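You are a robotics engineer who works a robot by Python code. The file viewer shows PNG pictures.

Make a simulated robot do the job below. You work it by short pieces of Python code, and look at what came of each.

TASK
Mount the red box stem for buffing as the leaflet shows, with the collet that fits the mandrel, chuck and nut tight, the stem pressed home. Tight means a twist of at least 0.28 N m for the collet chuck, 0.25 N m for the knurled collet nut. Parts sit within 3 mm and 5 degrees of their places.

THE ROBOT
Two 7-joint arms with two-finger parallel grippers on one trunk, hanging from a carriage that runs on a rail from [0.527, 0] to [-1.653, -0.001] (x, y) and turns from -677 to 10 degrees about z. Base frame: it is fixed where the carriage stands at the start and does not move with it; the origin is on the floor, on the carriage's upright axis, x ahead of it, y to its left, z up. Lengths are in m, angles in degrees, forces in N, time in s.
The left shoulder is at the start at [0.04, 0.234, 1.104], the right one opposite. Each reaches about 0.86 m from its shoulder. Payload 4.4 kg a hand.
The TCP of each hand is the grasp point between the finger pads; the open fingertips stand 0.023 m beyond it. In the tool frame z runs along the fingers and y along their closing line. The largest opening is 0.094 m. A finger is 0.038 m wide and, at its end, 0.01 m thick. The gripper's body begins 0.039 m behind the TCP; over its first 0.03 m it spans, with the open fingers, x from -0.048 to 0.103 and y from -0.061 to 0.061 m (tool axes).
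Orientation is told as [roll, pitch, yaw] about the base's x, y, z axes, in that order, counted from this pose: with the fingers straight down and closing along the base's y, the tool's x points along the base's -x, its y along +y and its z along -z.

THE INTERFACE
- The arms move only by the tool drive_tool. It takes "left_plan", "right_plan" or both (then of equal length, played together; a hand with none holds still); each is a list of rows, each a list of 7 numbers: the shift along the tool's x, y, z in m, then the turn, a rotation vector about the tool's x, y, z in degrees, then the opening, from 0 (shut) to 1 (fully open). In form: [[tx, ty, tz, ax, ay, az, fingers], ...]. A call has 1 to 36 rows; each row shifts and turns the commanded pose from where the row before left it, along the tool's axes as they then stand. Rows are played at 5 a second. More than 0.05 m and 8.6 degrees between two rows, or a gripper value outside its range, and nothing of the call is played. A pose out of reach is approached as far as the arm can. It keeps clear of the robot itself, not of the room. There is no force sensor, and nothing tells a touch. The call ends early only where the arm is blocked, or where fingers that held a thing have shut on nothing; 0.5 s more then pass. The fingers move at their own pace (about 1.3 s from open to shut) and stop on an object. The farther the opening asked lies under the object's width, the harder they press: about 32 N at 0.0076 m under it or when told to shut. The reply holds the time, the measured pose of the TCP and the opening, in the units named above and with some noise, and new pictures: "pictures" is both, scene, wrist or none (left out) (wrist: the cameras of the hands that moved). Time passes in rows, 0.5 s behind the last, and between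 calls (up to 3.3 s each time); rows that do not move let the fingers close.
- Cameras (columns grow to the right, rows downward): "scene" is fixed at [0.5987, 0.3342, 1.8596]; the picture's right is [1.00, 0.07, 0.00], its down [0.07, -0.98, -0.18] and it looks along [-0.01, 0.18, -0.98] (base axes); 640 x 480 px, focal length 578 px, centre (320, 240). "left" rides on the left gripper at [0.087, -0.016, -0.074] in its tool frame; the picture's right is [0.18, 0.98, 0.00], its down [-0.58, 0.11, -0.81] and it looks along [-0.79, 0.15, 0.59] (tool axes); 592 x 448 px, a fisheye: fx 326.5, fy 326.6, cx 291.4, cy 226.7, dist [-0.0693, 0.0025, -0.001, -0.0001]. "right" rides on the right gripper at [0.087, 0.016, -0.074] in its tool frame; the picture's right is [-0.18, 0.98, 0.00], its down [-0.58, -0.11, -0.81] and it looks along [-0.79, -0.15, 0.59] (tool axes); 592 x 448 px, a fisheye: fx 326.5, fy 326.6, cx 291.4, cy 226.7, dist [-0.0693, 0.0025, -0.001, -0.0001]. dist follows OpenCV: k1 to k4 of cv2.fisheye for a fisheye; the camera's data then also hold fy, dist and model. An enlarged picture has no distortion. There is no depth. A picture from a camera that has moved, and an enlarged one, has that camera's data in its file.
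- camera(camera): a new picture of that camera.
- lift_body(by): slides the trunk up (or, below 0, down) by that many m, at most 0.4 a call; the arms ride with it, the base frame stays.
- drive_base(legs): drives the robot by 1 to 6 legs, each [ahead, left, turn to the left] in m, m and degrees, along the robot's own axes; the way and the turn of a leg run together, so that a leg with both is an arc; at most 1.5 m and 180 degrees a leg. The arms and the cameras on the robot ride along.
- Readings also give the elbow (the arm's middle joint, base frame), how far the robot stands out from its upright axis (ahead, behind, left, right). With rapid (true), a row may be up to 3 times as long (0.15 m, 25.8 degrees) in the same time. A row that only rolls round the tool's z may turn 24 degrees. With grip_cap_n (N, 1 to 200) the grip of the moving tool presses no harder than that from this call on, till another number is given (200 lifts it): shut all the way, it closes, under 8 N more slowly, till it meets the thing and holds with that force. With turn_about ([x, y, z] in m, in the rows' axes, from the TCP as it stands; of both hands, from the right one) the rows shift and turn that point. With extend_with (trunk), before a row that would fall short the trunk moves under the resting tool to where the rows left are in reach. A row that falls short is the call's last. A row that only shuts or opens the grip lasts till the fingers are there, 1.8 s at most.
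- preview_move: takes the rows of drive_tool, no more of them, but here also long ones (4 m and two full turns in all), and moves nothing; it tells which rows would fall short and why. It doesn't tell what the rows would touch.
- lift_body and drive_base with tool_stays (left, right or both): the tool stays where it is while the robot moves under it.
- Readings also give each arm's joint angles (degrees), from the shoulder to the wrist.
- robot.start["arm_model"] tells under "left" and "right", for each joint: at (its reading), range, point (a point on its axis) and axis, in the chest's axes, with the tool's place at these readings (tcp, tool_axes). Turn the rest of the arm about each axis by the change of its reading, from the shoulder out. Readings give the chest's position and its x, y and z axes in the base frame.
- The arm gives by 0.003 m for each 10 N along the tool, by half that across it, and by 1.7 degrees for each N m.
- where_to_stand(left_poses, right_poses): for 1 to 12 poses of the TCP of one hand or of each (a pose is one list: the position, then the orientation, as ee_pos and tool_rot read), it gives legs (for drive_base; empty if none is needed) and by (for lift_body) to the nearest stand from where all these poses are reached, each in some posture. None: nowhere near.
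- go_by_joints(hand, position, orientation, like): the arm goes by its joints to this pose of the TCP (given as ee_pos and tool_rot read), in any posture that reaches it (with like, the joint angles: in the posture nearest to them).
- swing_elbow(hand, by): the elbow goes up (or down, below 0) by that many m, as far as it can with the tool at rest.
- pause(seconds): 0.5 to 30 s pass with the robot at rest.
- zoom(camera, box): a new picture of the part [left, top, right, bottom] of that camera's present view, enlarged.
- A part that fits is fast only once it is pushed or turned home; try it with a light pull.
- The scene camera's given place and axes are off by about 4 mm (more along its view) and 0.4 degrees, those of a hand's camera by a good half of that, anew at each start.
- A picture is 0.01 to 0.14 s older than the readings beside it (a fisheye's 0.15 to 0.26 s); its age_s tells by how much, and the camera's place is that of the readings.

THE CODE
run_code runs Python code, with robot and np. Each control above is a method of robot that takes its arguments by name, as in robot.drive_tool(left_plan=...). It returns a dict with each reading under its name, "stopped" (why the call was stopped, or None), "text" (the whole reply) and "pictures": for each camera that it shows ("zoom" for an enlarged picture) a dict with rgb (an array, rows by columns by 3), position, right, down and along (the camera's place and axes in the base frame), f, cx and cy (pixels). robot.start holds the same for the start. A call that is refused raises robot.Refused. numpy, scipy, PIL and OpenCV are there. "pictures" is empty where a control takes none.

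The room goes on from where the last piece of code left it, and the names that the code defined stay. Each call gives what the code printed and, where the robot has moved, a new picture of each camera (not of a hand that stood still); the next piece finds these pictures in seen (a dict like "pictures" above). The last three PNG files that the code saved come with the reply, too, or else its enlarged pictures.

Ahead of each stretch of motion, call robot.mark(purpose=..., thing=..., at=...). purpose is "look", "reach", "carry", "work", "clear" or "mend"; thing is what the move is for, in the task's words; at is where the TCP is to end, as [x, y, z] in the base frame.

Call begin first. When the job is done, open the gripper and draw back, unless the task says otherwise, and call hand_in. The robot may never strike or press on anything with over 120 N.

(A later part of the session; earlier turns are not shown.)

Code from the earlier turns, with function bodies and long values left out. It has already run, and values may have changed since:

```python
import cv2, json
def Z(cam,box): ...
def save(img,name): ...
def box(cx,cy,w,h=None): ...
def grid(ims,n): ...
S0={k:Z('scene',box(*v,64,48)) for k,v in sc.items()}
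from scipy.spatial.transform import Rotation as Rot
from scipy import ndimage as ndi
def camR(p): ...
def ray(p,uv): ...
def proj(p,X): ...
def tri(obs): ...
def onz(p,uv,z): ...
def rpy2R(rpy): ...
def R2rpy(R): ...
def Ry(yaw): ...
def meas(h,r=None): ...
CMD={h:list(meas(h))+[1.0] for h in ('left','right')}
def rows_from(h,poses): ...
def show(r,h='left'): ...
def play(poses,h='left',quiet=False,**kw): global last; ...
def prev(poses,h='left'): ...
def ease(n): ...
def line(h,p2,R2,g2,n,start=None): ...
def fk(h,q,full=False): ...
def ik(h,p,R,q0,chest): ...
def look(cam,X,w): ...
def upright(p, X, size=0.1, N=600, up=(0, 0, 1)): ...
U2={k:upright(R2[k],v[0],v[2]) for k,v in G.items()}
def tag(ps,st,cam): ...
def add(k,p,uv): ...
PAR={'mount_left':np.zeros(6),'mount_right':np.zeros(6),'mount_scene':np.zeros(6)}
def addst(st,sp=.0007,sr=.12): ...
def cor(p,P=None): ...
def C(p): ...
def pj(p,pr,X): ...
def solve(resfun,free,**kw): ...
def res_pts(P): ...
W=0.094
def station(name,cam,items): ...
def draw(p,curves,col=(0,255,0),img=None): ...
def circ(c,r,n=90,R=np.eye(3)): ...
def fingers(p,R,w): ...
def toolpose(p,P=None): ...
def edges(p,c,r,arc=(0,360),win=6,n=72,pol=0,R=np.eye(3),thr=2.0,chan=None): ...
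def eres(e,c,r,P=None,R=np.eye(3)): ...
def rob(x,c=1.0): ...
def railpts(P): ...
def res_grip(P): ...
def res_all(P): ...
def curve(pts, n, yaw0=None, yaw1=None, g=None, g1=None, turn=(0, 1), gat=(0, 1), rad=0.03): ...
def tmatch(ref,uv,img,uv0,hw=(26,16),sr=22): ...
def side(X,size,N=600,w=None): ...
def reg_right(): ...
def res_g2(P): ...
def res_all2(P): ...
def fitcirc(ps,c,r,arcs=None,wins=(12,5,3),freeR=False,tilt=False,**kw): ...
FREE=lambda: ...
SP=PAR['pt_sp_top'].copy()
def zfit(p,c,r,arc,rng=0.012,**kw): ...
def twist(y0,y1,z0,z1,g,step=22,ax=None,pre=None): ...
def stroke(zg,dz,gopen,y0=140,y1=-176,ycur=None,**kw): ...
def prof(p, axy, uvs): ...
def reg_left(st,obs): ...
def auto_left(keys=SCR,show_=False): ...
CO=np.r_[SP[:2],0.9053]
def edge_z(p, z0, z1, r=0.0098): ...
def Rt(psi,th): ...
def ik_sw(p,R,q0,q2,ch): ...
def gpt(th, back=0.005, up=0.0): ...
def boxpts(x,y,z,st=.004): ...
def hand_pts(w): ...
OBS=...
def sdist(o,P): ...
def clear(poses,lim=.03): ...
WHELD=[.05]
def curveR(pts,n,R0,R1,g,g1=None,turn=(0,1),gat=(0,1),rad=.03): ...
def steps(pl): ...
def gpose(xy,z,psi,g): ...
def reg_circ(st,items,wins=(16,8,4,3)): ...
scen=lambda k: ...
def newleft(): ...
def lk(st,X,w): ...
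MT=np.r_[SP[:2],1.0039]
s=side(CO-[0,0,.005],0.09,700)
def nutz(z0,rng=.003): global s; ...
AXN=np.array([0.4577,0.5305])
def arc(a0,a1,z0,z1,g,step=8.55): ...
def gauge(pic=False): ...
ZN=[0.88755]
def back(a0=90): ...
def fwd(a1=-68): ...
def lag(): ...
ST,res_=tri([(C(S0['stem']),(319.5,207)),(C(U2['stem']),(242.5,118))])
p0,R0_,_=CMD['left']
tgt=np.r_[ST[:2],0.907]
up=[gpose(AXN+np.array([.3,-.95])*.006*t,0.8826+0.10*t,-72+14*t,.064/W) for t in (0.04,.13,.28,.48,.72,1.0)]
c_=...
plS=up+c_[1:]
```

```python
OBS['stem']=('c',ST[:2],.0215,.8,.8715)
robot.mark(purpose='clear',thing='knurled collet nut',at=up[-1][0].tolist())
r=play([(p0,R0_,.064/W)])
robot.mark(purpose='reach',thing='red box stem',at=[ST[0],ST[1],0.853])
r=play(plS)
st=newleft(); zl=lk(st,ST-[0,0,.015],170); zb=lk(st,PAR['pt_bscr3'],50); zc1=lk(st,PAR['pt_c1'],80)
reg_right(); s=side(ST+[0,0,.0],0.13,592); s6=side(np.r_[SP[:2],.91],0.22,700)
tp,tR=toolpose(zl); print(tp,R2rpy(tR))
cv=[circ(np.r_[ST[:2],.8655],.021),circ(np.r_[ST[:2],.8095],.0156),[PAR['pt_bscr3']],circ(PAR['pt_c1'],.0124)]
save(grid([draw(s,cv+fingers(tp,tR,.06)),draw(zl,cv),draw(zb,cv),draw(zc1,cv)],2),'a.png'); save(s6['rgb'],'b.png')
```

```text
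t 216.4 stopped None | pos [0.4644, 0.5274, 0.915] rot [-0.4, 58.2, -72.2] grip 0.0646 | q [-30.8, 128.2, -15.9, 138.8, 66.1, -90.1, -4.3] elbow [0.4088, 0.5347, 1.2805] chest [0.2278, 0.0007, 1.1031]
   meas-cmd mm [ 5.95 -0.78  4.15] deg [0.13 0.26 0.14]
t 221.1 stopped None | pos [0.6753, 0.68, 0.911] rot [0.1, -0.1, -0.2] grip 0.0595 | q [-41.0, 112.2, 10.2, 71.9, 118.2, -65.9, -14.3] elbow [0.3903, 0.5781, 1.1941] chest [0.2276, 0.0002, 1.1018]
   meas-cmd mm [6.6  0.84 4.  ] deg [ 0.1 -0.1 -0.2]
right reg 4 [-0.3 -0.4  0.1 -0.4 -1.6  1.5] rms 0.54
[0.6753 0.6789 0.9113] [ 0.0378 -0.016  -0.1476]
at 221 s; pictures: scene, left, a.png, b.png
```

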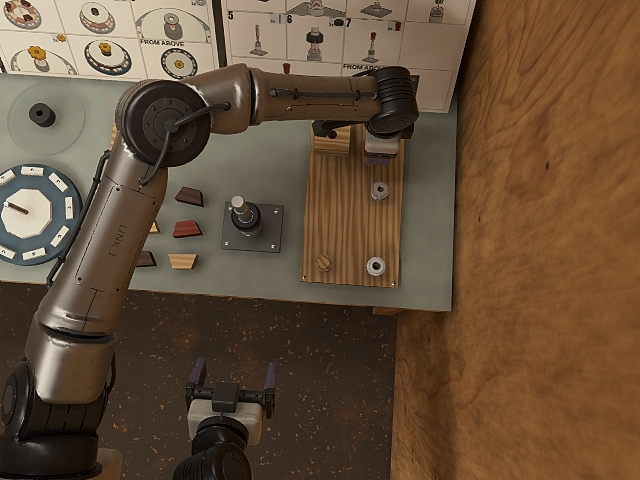

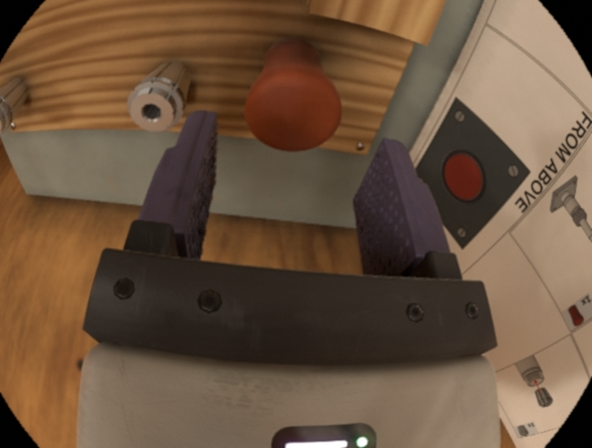

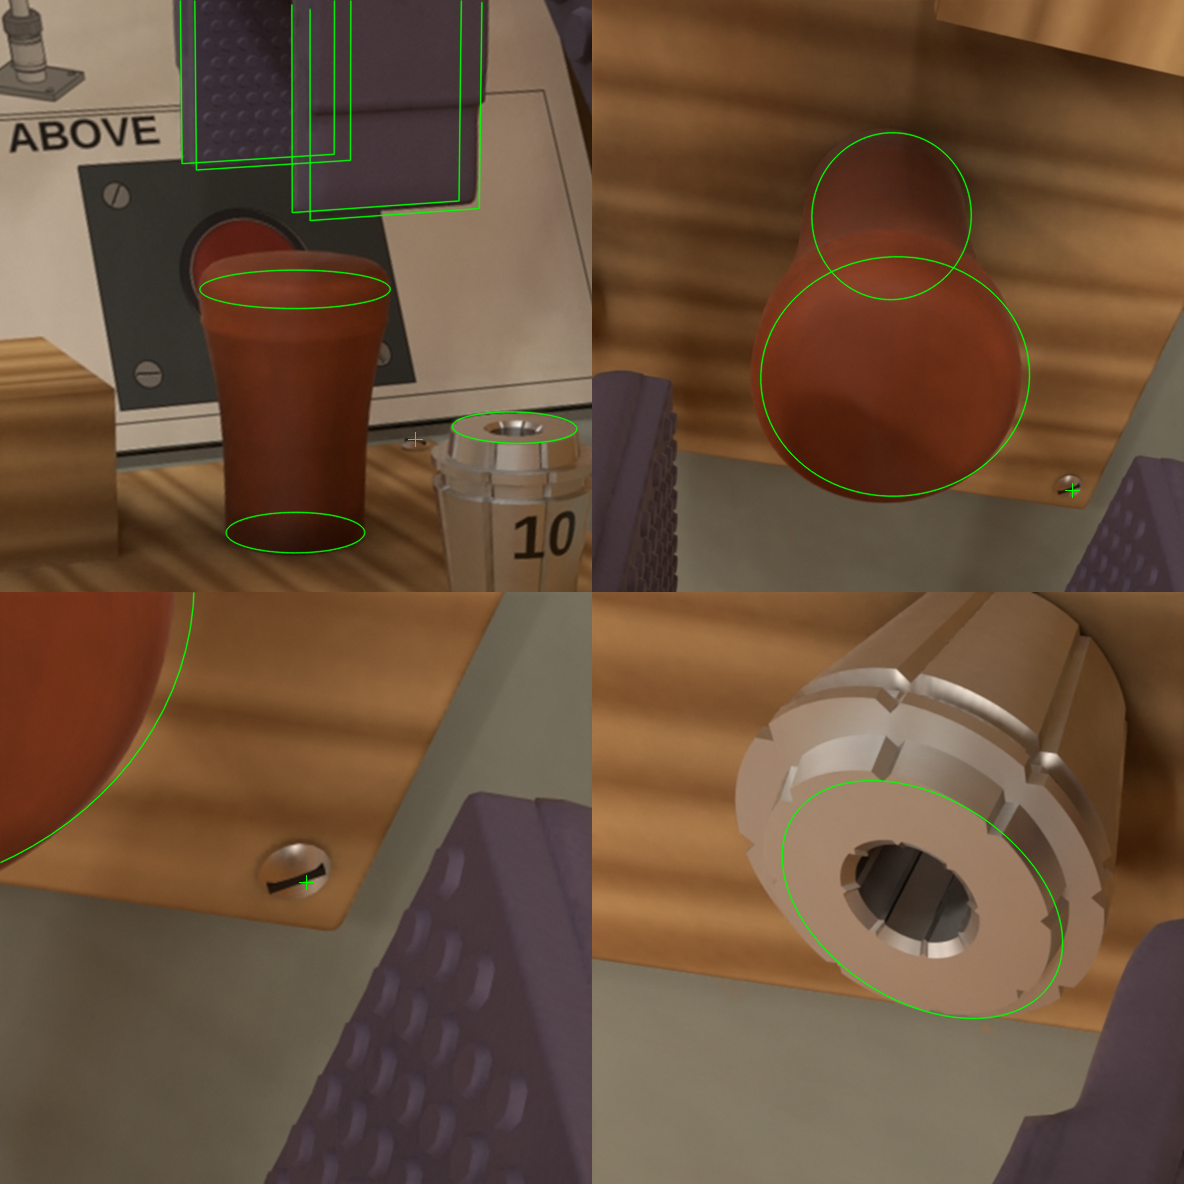

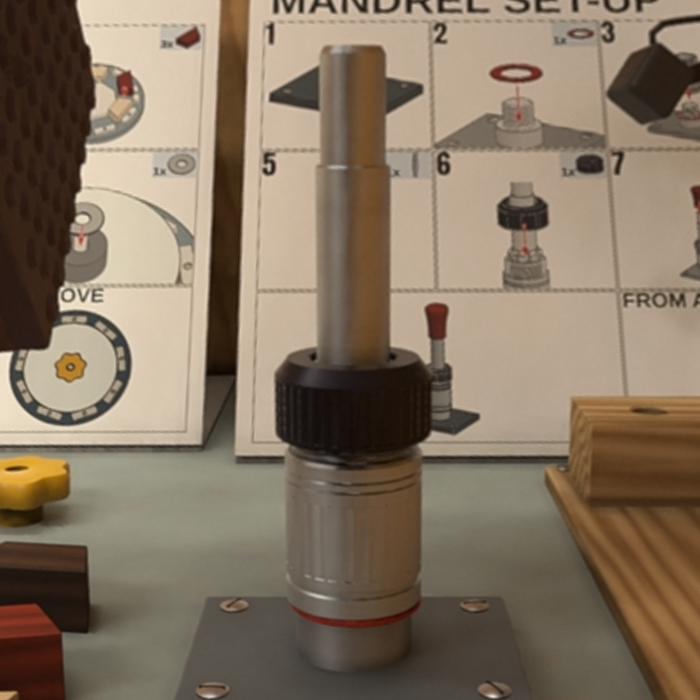

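```python
tp,tR=reg_left(st,[('bscr3',zb,(297,289)),('c1',zc1,(318,308))])
assert np.linalg.norm(tp-[.6753,.6797,.9113])<.002
CMD['left'][0]=tp.copy()
tgt=np.r_[ST[:2],0.854]
robot.mark(purpose='reach',thing='red box stem',at=tgt.tolist())
pl=curve([tp,np.r_[ST[:2],.89],tgt],7,0,0,0.058/W); clear(pl)
r=play(pl+[(tgt,Ry(0),0.0)],grip_cap_n=200)
st=newleft(); zl=lk(st,ST-[0,0,.025],200)
reg_right(); s=side(ST-[0,0,.015],0.12,592)
tp,tR=toolpose(zl); print(tp,R2rpy(tR))
save(grid([draw(s,cv+fingers(tp,tR,.042)),draw(zl,cv)],2),'a.png')
```

```text
left reg [ 0.7  1.1 -0.4 -0.7  0.5  1.8] rms 0.51 tcp [0.6759 0.6801 0.9109] [ 0.0001  0.0149 -0.0444] cmd [0.6687 0.6792 0.907 ]
{'stem': (7.4, 'fing', 2), 'c1': (10.7, 'fing', 6), 'block': (23.5, 'fing', 6), 'board': (21.8, 'fing', 6)}
t 223.5 stopped None | pos [0.6673, 0.679, 0.8541] rot [0.1, -0.1, -0.2] grip 0.0407 | q [-49.9, 111.3, 12.6, 71.8, 118.8, -59.1, -14.7] elbow [0.3964, 0.5813, 1.1695] chest [0.2276, 0.0002, 1.1018]
   meas-cmd mm [-1.4  -0.16  0.1 ] deg [ 0.1 -0.1 -0.2]
right reg 4 [-0.6 -0.2  0.1 -0.2 -1.6  1.2] rms 0.55
[0.6684 0.6795 0.8552] [ 0.0074 -0.109  -0.0723]
at 224 s; pictures: scene, left, a.png
```

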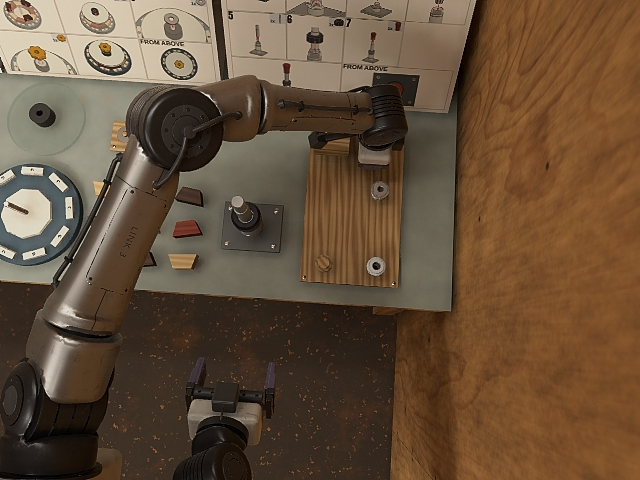

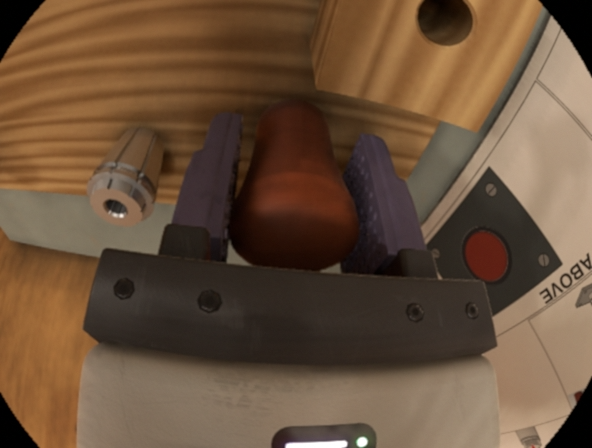

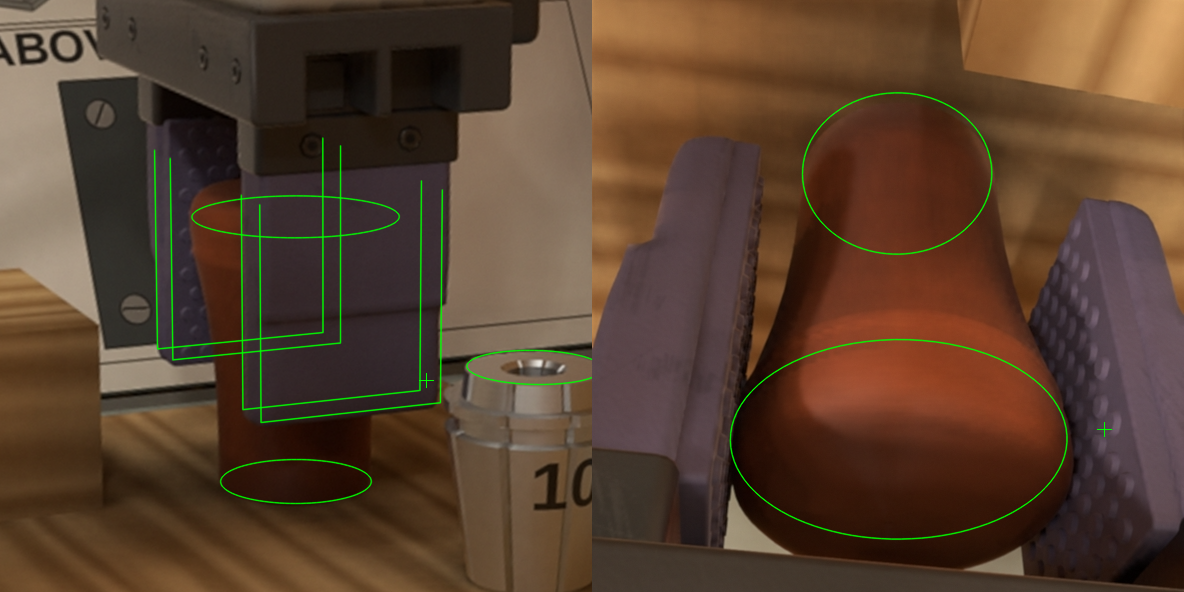

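```python
OBS.pop('stem'); WHELD[0]=.041
p0=CMD['left'][0].copy(); tgt=np.r_[SP[:2]+[.0008,0],1.0565]
robot.mark(purpose='carry',thing='red box stem',at=[SP[0],SP[1],1.012])
pl=curve([p0,np.r_[p0[:2],0.97],np.r_[p0[:2]*.5+tgt[:2]*.5,1.078],np.r_[tgt[:2],1.082],tgt],20,0,0,0.0,rad=.05)
steps(pl);clear(pl);prev(pl)
r=play(pl)
st=newleft(); zl=lk(st,MT+[0,0,.0],130)
reg_right(); s=side(MT+[0,0,.005],0.08,700)
tp,tR=toolpose(zl); print(tp,R2rpy(tR))
cv=[circ(MT,.0085),circ(MT+[0,0,.008],.0156),circ(np.r_[SP[:2],.9675],.0115),circ(np.r_[SP[:2],.907],.021)]
save(grid([draw(s,cv),cv2.resize(draw(zl,cv),(700,700))],2),'a.png')
```

```text
rows 20 max mm 29.9 max deg 0.0
{'c1': (20.6, 'fing', 0), 'block': (23.7, 'fing', 0), 'board': (27.5, 'fing', 0)}
every row is in reach
t 227.9 stopped None | pos [0.455, 0.5291, 1.0569] rot [0.1, -0.1, -0.2] grip 0.0404 | q [38.5, 132.0, -44.6, 127.4, 117.1, -73.1, 4.5] elbow [0.1382, 0.527, 1.3008] chest [0.228, -0.0003, 1.1021]
   meas-cmd mm [-2.73 -1.14  0.4 ] deg [ 0.1 -0.1 -0.2]
right reg 4 [-0.2 -0.3 -0.1  0.  -1.3  1.8] rms 0.47
[0.4576 0.5295 1.0572] [ 0.0457 -0.0307 -0.2248]
at 228 s; pictures: scene, left, a.png
```

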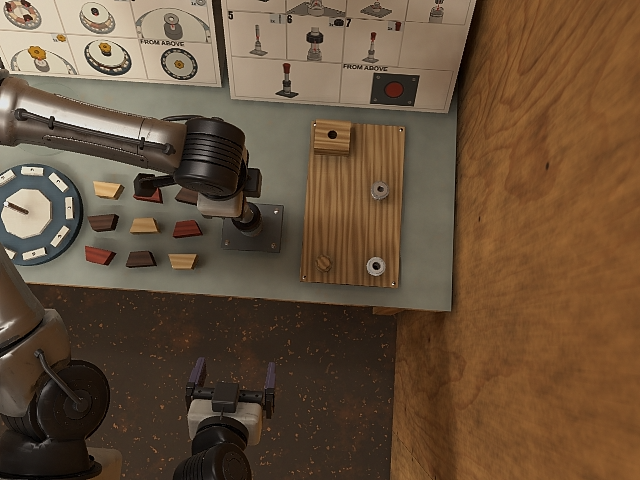

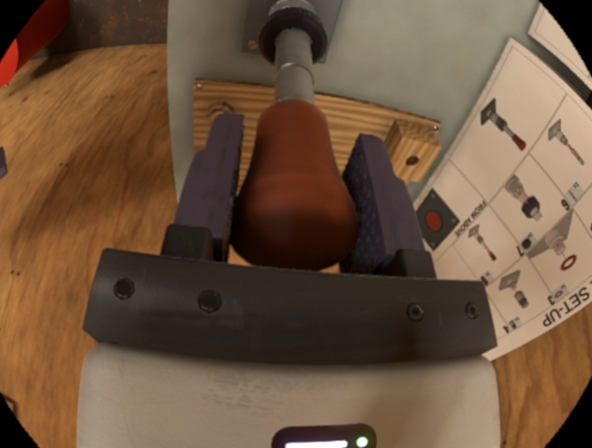

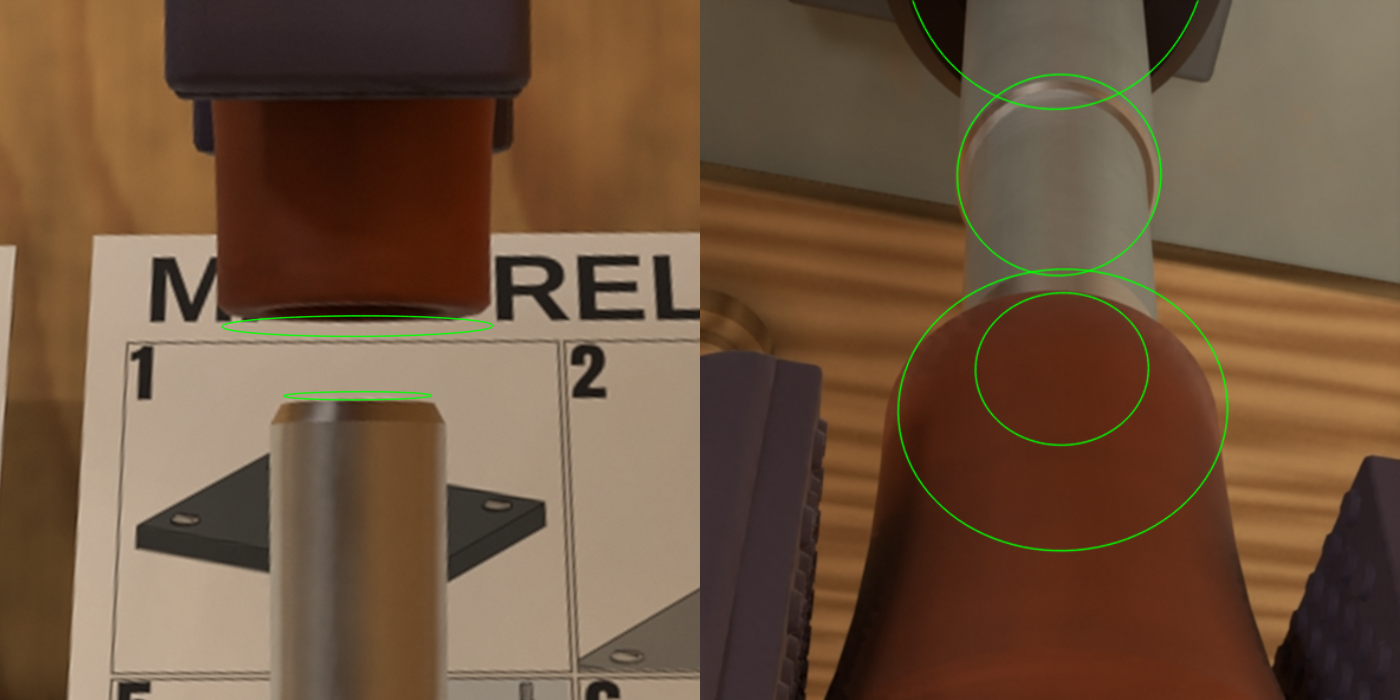

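```python
def stemz(z0,z1):
    global s
    reg_right(); s=side(np.r_[SP[:2],.99],0.09,800)
    zs=np.arange(z0,z1,.0001); im=ndi.gaussian_filter(np.asarray(s['rgb']).astype(float),(1,1,0)); out=[]
    for sx in (-1,1):
        uv=pj(s,cor(s),np.c_[SP[0]+sx*.0138+0*zs,SP[1]+0*zs,zs])-.5
        v=ndi.map_coordinates(im[...,1]/(im[...,0]+5),[uv[:,1],uv[:,0]],order=1)
        k=np.r_[-np.ones(20),np.ones(20)]; out.append(round(float(zs[np.convolve(v,k,'valid').argmax()+20]*1000),1))
    print('   stem bottom',out); return np.mean(out)/1000
zb0=stemz(1.0,1.02); print('shoulder',zfit(s,np.r_[SP[:2],.9675],.011,(230,310),.003))
p0=CMD['left'][0].copy(); d=np.array([.0004,.00085,0])
robot.mark(purpose='work',thing='red box stem',at=[SP[0],SP[1],1.011])
r=play([(p0+d+[0,0,-z],Ry(0),0) for z in (.002,.006,.0095,.012,.015,.018)])
zb1=stemz(.985,1.012)
if zb0-zb1>0.0155:
    r=play([(p0+d+[0,0,-z],Ry(0),0) for z in (.022,.028,.034,.039,.043,.046)])
    zb1=stemz(.96,1.0)
zl=Z('left',[200,50,400,270]); save(grid([s['rgb'],cv2.resize(zl['rgb'],(800,800))],2),'a.png')
```

```text
right reg 4 [-0.2 -0.3 -0.1  0.  -1.3  1.8] rms 0.46
   stem bottom [1013.6, 1013.7]
shoulder [(np.float64(966.8), np.float64(6.2)), (np.float64(967.45), np.float64(4.6)), (np.float64(969.3), np.float64(0.6)), (np.float64(968.75), np.float64(0.5))]
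t 229.4 stopped None | pos [0.4561, 0.531, 1.0371] rot [0.0, -0.1, -0.2] grip 0.0404 | q [38.1, 130.8, -47.0, 128.1, 114.7, -70.8, 5.4] elbow [0.1461, 0.5322, 1.2953] chest [0.228, -0.0004, 1.1021]
   meas-cmd mm [-2.03 -0.09 -1.4 ] deg [-0.  -0.1 -0.2]
right reg 4 [-0.3 -0.1 -0.1  0.1 -1.6  1.8] rms 0.45
   stem bottom [995.6, 995.6]
t 230.8 stopped None | pos [0.457, 0.531, 1.0134] rot [0.0, -0.2, -0.3] grip 0.0404 | q [37.5, 129.4, -50.2, 129.3, 111.4, -67.5, 6.8] elbow [0.1499, 0.5386, 1.2912] chest [0.228, -0.0, 1.1023]
   meas-cmd mm [-1.13 -0.09  2.9 ] deg [-0.  -0.2 -0.3]
right reg 4 [-0.2 -0.6 -0.2 -0.5 -1.2  1.9] rms 0.56
   stem bottom [969.8, 969.8]
at 231 s; pictures: scene, left, a.png
```

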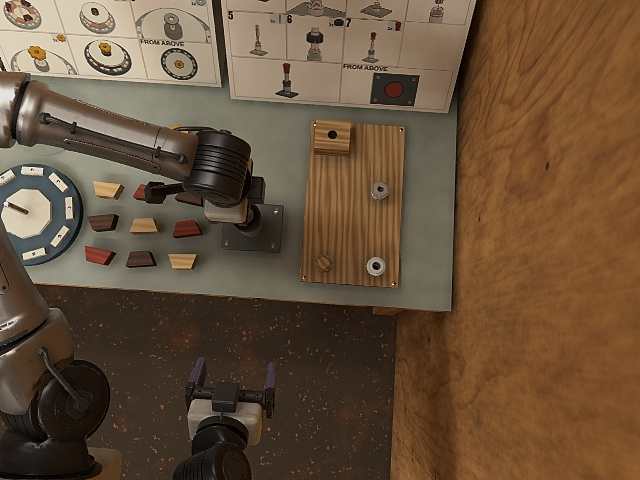

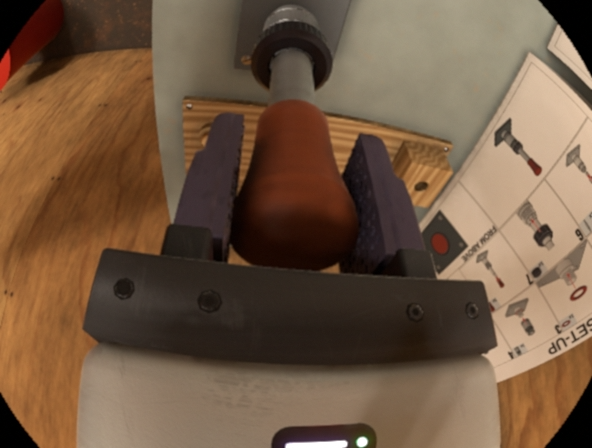

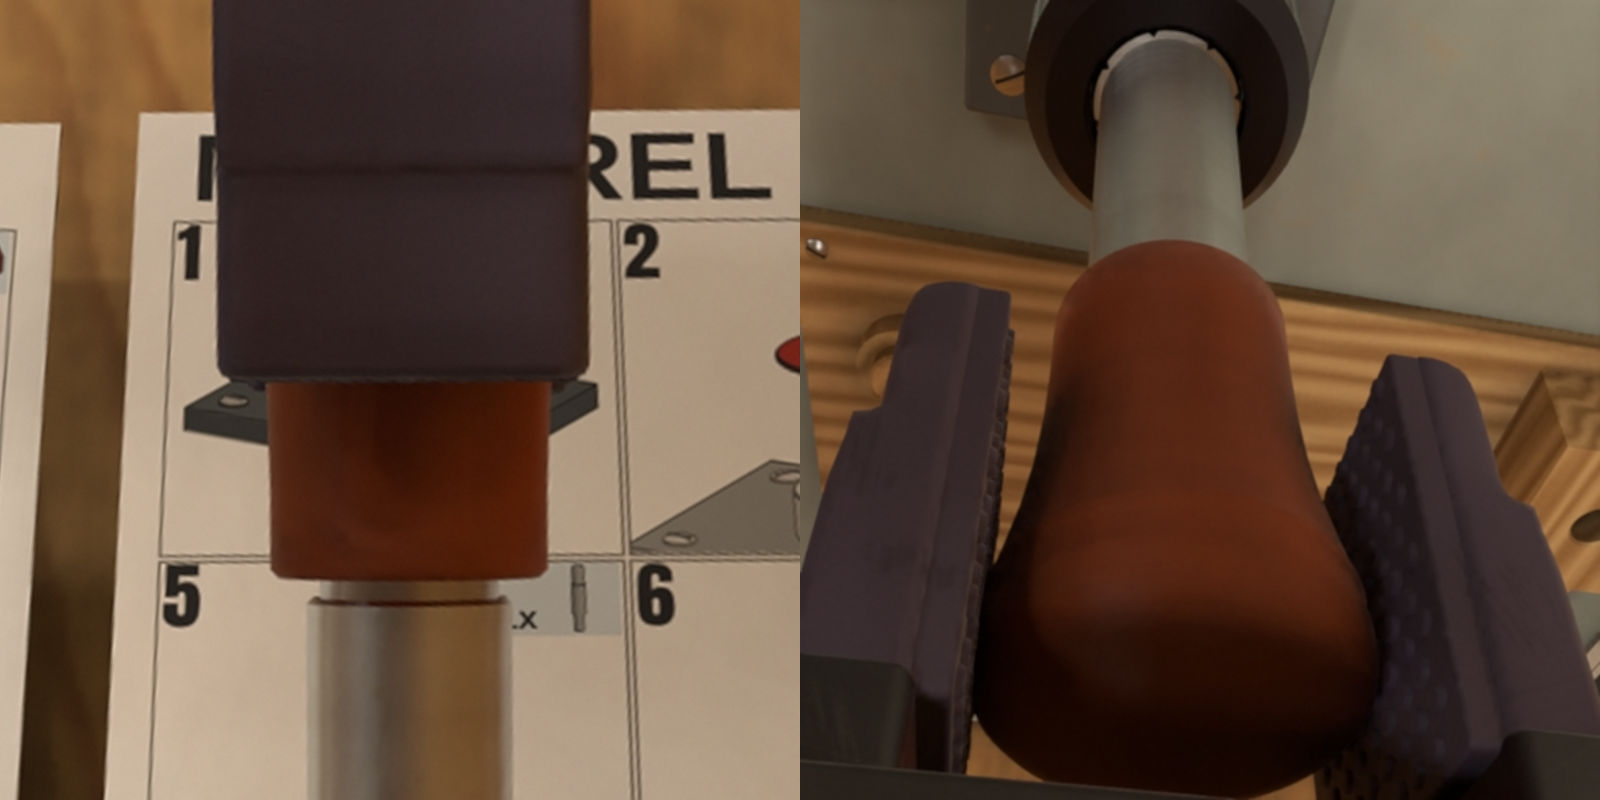

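```python
p1=CMD['left'][0].copy()
r=play([(p1+[0,0,-z],Ry(0),0) for z in (.002,.004,.006,.008)])
zb1=stemz(.96,1.0)
zl2=Z('left',[200,50,400,270]); save(grid([s['rgb'],cv2.resize(zl2['rgb'],(800,800))],2),'a.png')
```

```text
t 231.9 stopped None | pos [0.458, 0.5315, 1.0132] rot [0.3, -0.3, -0.2] grip 0.0404 | q [37.5, 129.3, -50.4, 129.4, 111.0, -67.1, 7.0] elbow [0.1499, 0.5386, 1.2912] chest [0.2275, 0.0019, 1.1023]
   meas-cmd mm [-0.13  0.41 10.7 ] deg [ 0.3 -0.3 -0.2]
right reg 4 [-0.2  0.7  0.5  2.3 -1.5  1.9] rms 0.69
   stem bottom [968.2, 968.0]
at 232 s; pictures: scene, a.png
```

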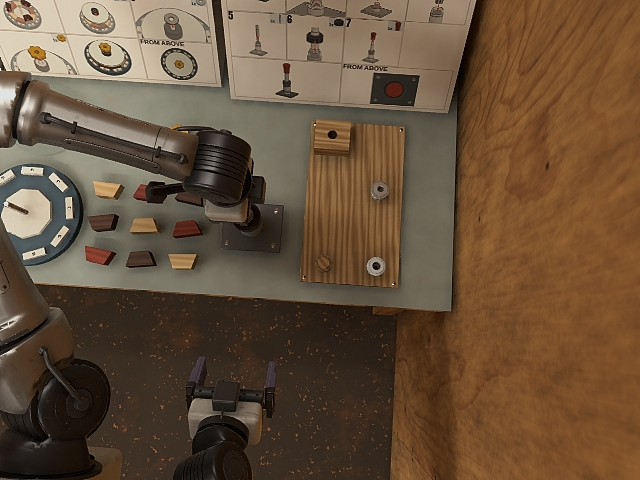

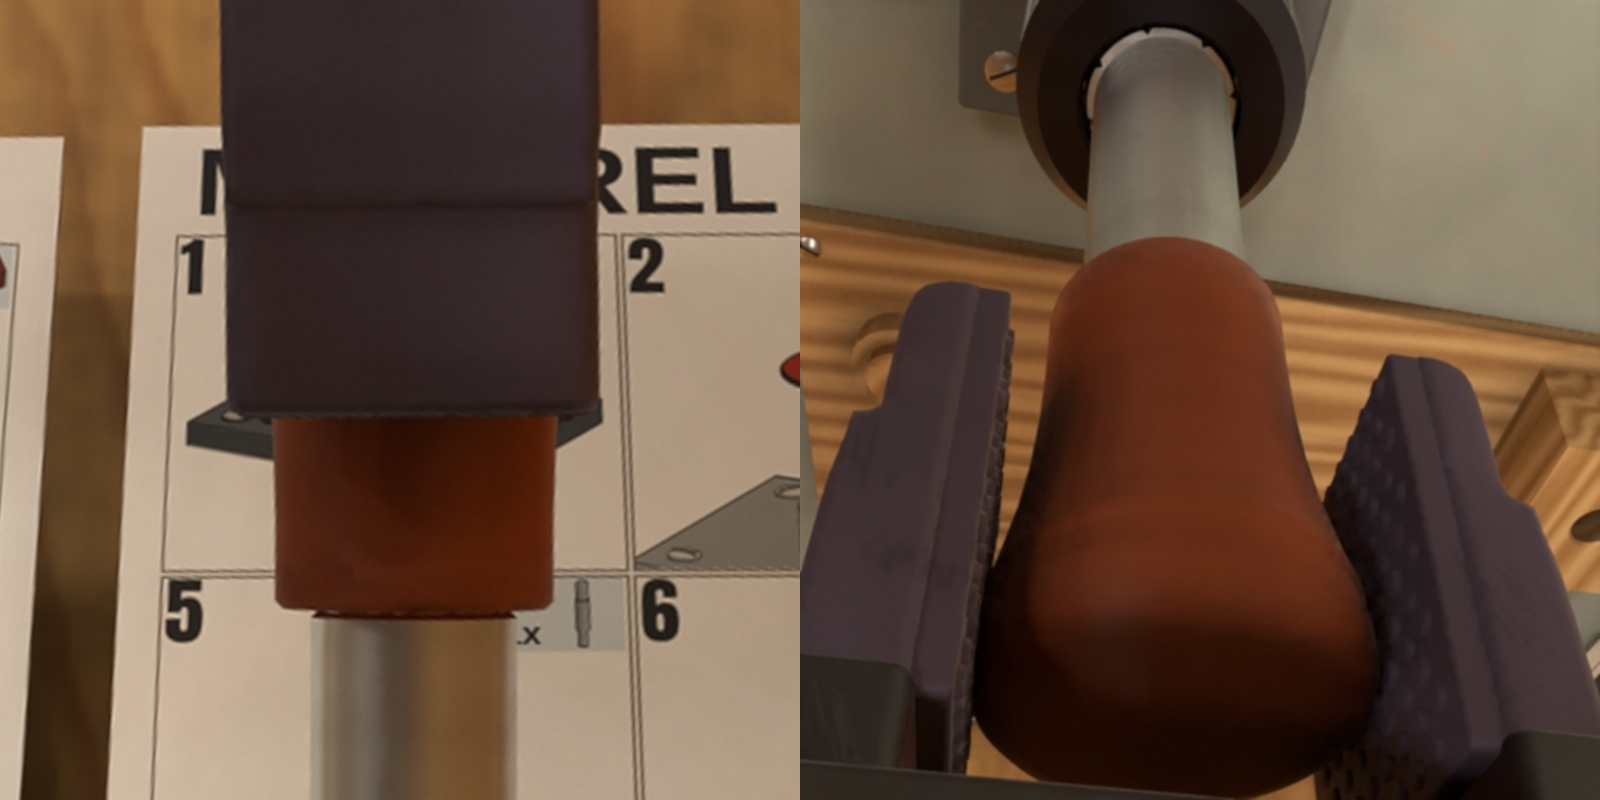

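```python
g1=side(np.r_[SP[:2],.968],0.04,700)
r=play([(p1+[0,0,-z],Ry(0),0) for z in (.010,.012,.013)])
zb1=stemz(.96,1.0); g2=side(np.r_[SP[:2],.968],0.04,700)
save(grid([g1['rgb'],g2['rgb']],2),'b.png')
zl3=Z('left',[200,50,400,270]); save(grid([s['rgb'],cv2.resize(zl3['rgb'],(800,800))],2),'a.png')
```

```text
t 232.7 stopped None | pos [0.4581, 0.5327, 1.0088] rot [0.5, -0.4, -0.3] grip 0.0408 | q [37.4, 129.1, -50.7, 129.5, 110.4, -66.6, 7.3] elbow [0.152, 0.5388, 1.2897] chest [0.2275, 0.002, 1.1022]
   meas-cmd mm [-0.03  1.61 11.3 ] deg [ 0.5 -0.4 -0.3]
right reg 4 [-0.5  1.1  0.4  2.3 -1.9  1.8] rms 0.76
   stem bottom [968.3, 967.9]
at 233 s; pictures: scene, b.png, a.png
```

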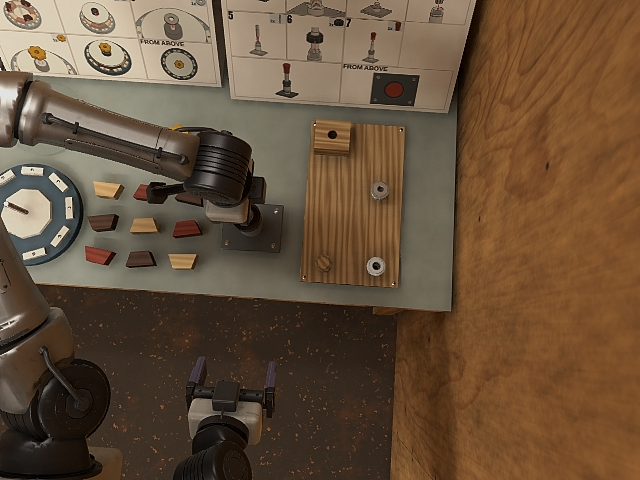

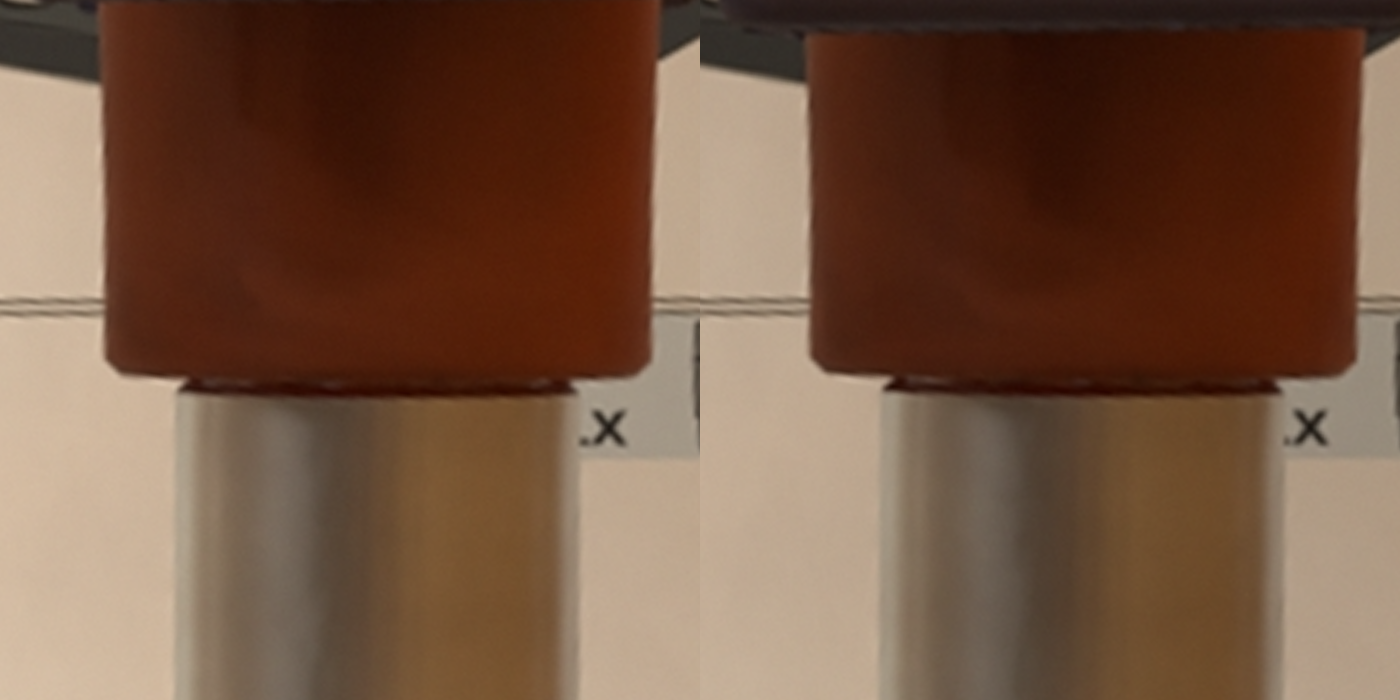

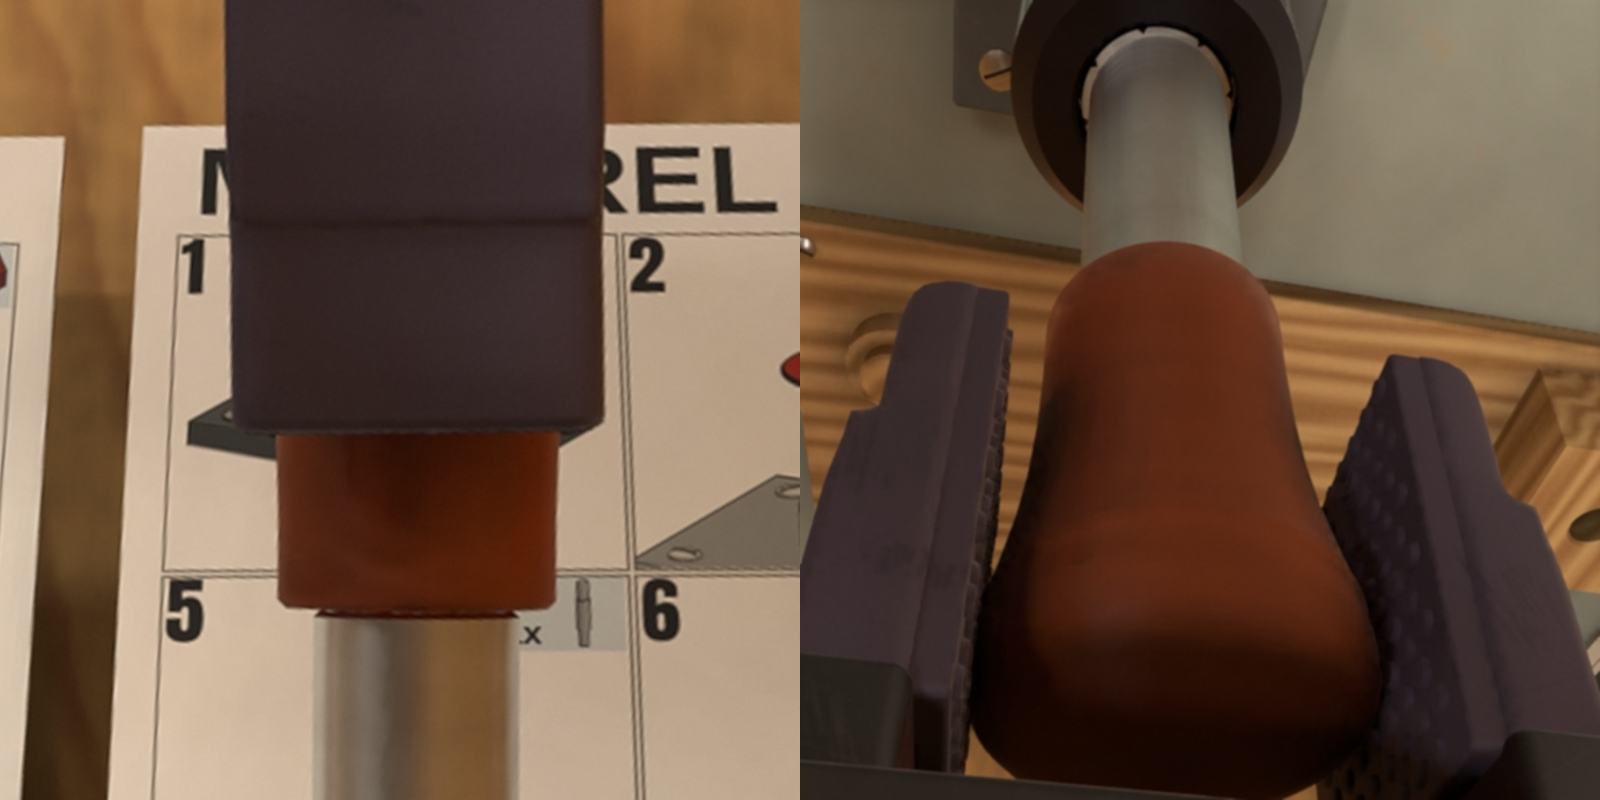

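```python
xy=CMD['left'][0][:2].copy()
robot.mark(purpose='work',thing='red box stem',at=[SP[0],SP[1],1.013])
r=play([(np.r_[xy,z],Ry(0),0) for z in (1.001,1.005,1.0075)])
stemz(.96,1.0); sA=s; g1=side(np.r_[SP[:2],.968],0.04,700)
r=play([(np.r_[xy,z],Ry(0),0) for z in (1.0075,1.0085,1.010,1.012,1.0135)],grip_cap_n=6)
stemz(.96,1.0); g2=side(np.r_[SP[:2],.968],0.04,700)
save(grid([g1['rgb'],g2['rgb']],2),'b.png'); save(grid([sA['rgb'],s['rgb']],2),'a.png')
```

```text
t 233.4 stopped None | pos [0.4571, 0.5319, 1.01] rot [0.4, -0.2, -0.2] grip 0.0406 | q [37.3, 129.3, -50.6, 129.5, 110.4, -66.9, 7.3] elbow [0.152, 0.5388, 1.2897] chest [0.2278, 0.0004, 1.1034]
   meas-cmd mm [-1.03  0.81  2.5 ] deg [ 0.4 -0.2 -0.2]
right reg 4 [-0.   0.9 -0.1  1.5 -1.4  0.1] rms 0.63
   stem bottom [968.4, 968.2]
t 234.7 stopped None | pos [0.4564, 0.5311, 1.0124] rot [0.1, -0.2, -0.2] grip 0.0408 | q [37.6, 129.5, -50.4, 129.4, 111.3, -67.3, 6.8] elbow [0.1487, 0.5372, 1.2901] chest [0.2276, -0.0001, 1.1038]
   meas-cmd mm [-1.73  0.01 -1.1 ] deg [ 0.1 -0.2 -0.2]
right reg 4 [-0.3  0.7  0.   1.  -1.2  0.5] rms 0.51
   stem bottom [970.7, 970.9]
at 235 s; pictures: scene, left, b.png, a.png
```

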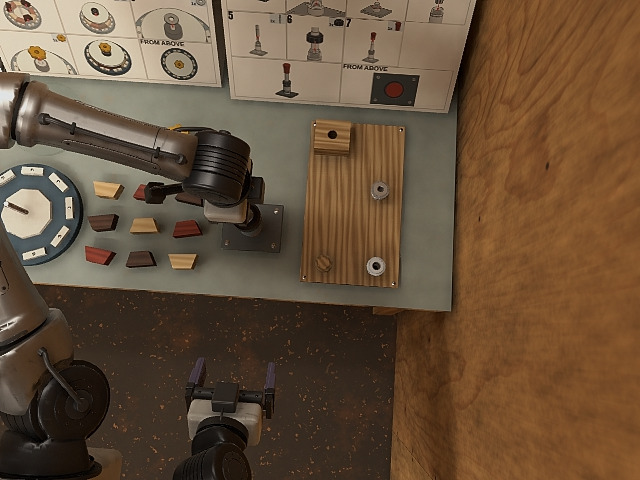

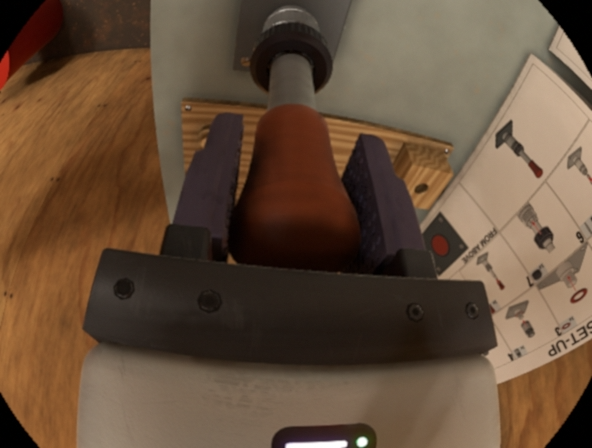

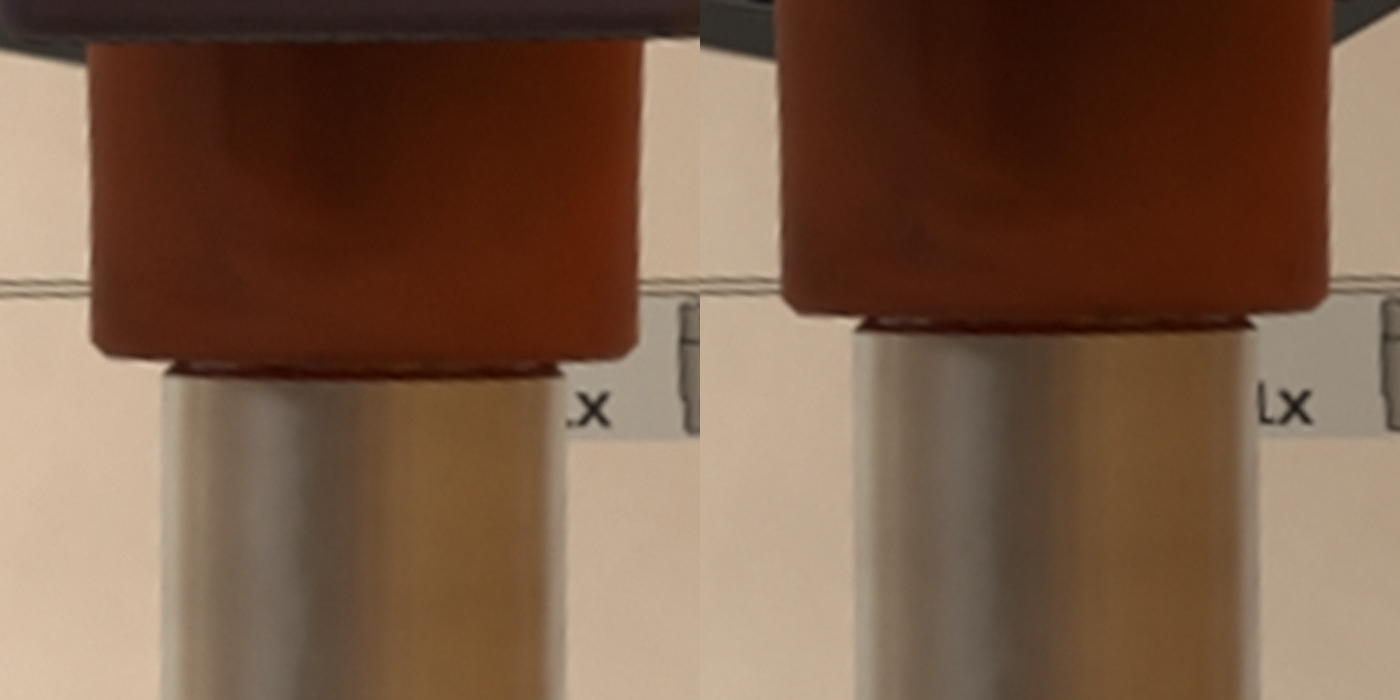

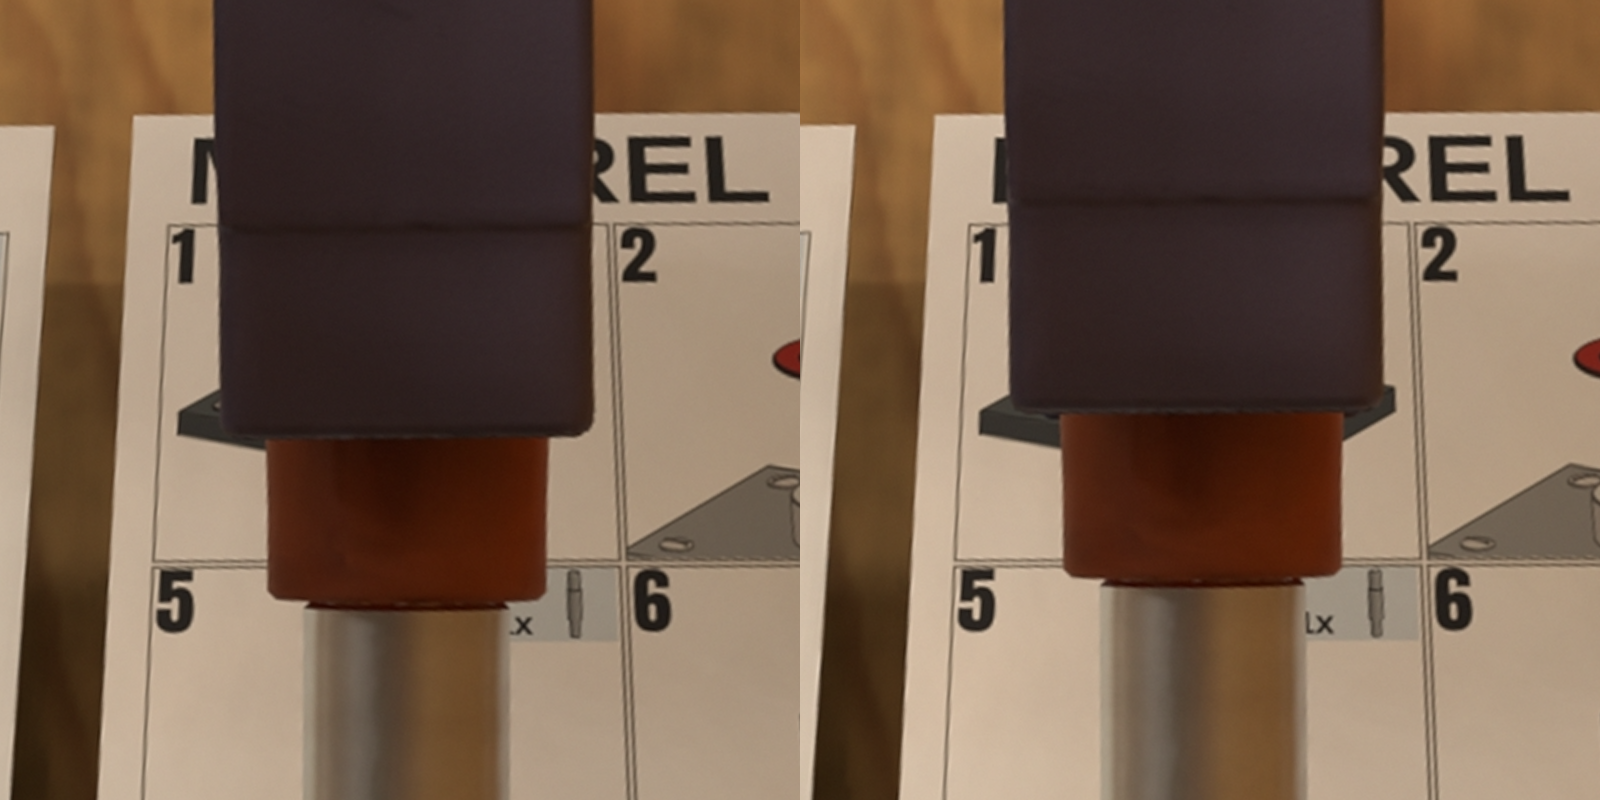

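```python
nutz(.882,.003); print(zfit(side(SP-[0,0,.01],.07,700),np.r_[SP[:2],.828],.0213,(220,320),.003))
g3=side(np.r_[SP[:2],.90],0.065,800)
zc2=look('left',CO,70)
save(grid([g3['rgb'],cv2.resize(zc2['rgb'],(800,800))],2),'a.png')
lf=Z('scene',box(287,79,52,39))
lf2=Z('left',box(515,152,80))
save(grid([cv2.resize(lf['rgb'],(789,592)),cv2.resize(np.rot90(lf2['rgb'],1),(789,592))],2),'b.png')
```

```text
right reg 4 [-0.3  0.7  0.   1.  -1.2  0.5] rms 0.51
   nut bottom [(882.15, 10.3), (879.45, 9.4), (880.95, 7.1)]
[(np.float64(827.45), np.float64(16.1)), (np.float64(826.75), np.float64(6.1)), (np.float64(830.05), np.float64(0.4)), (np.float64(830.7), np.float64(0.4))]
at 235 s; pictures: a.png, b.png
```

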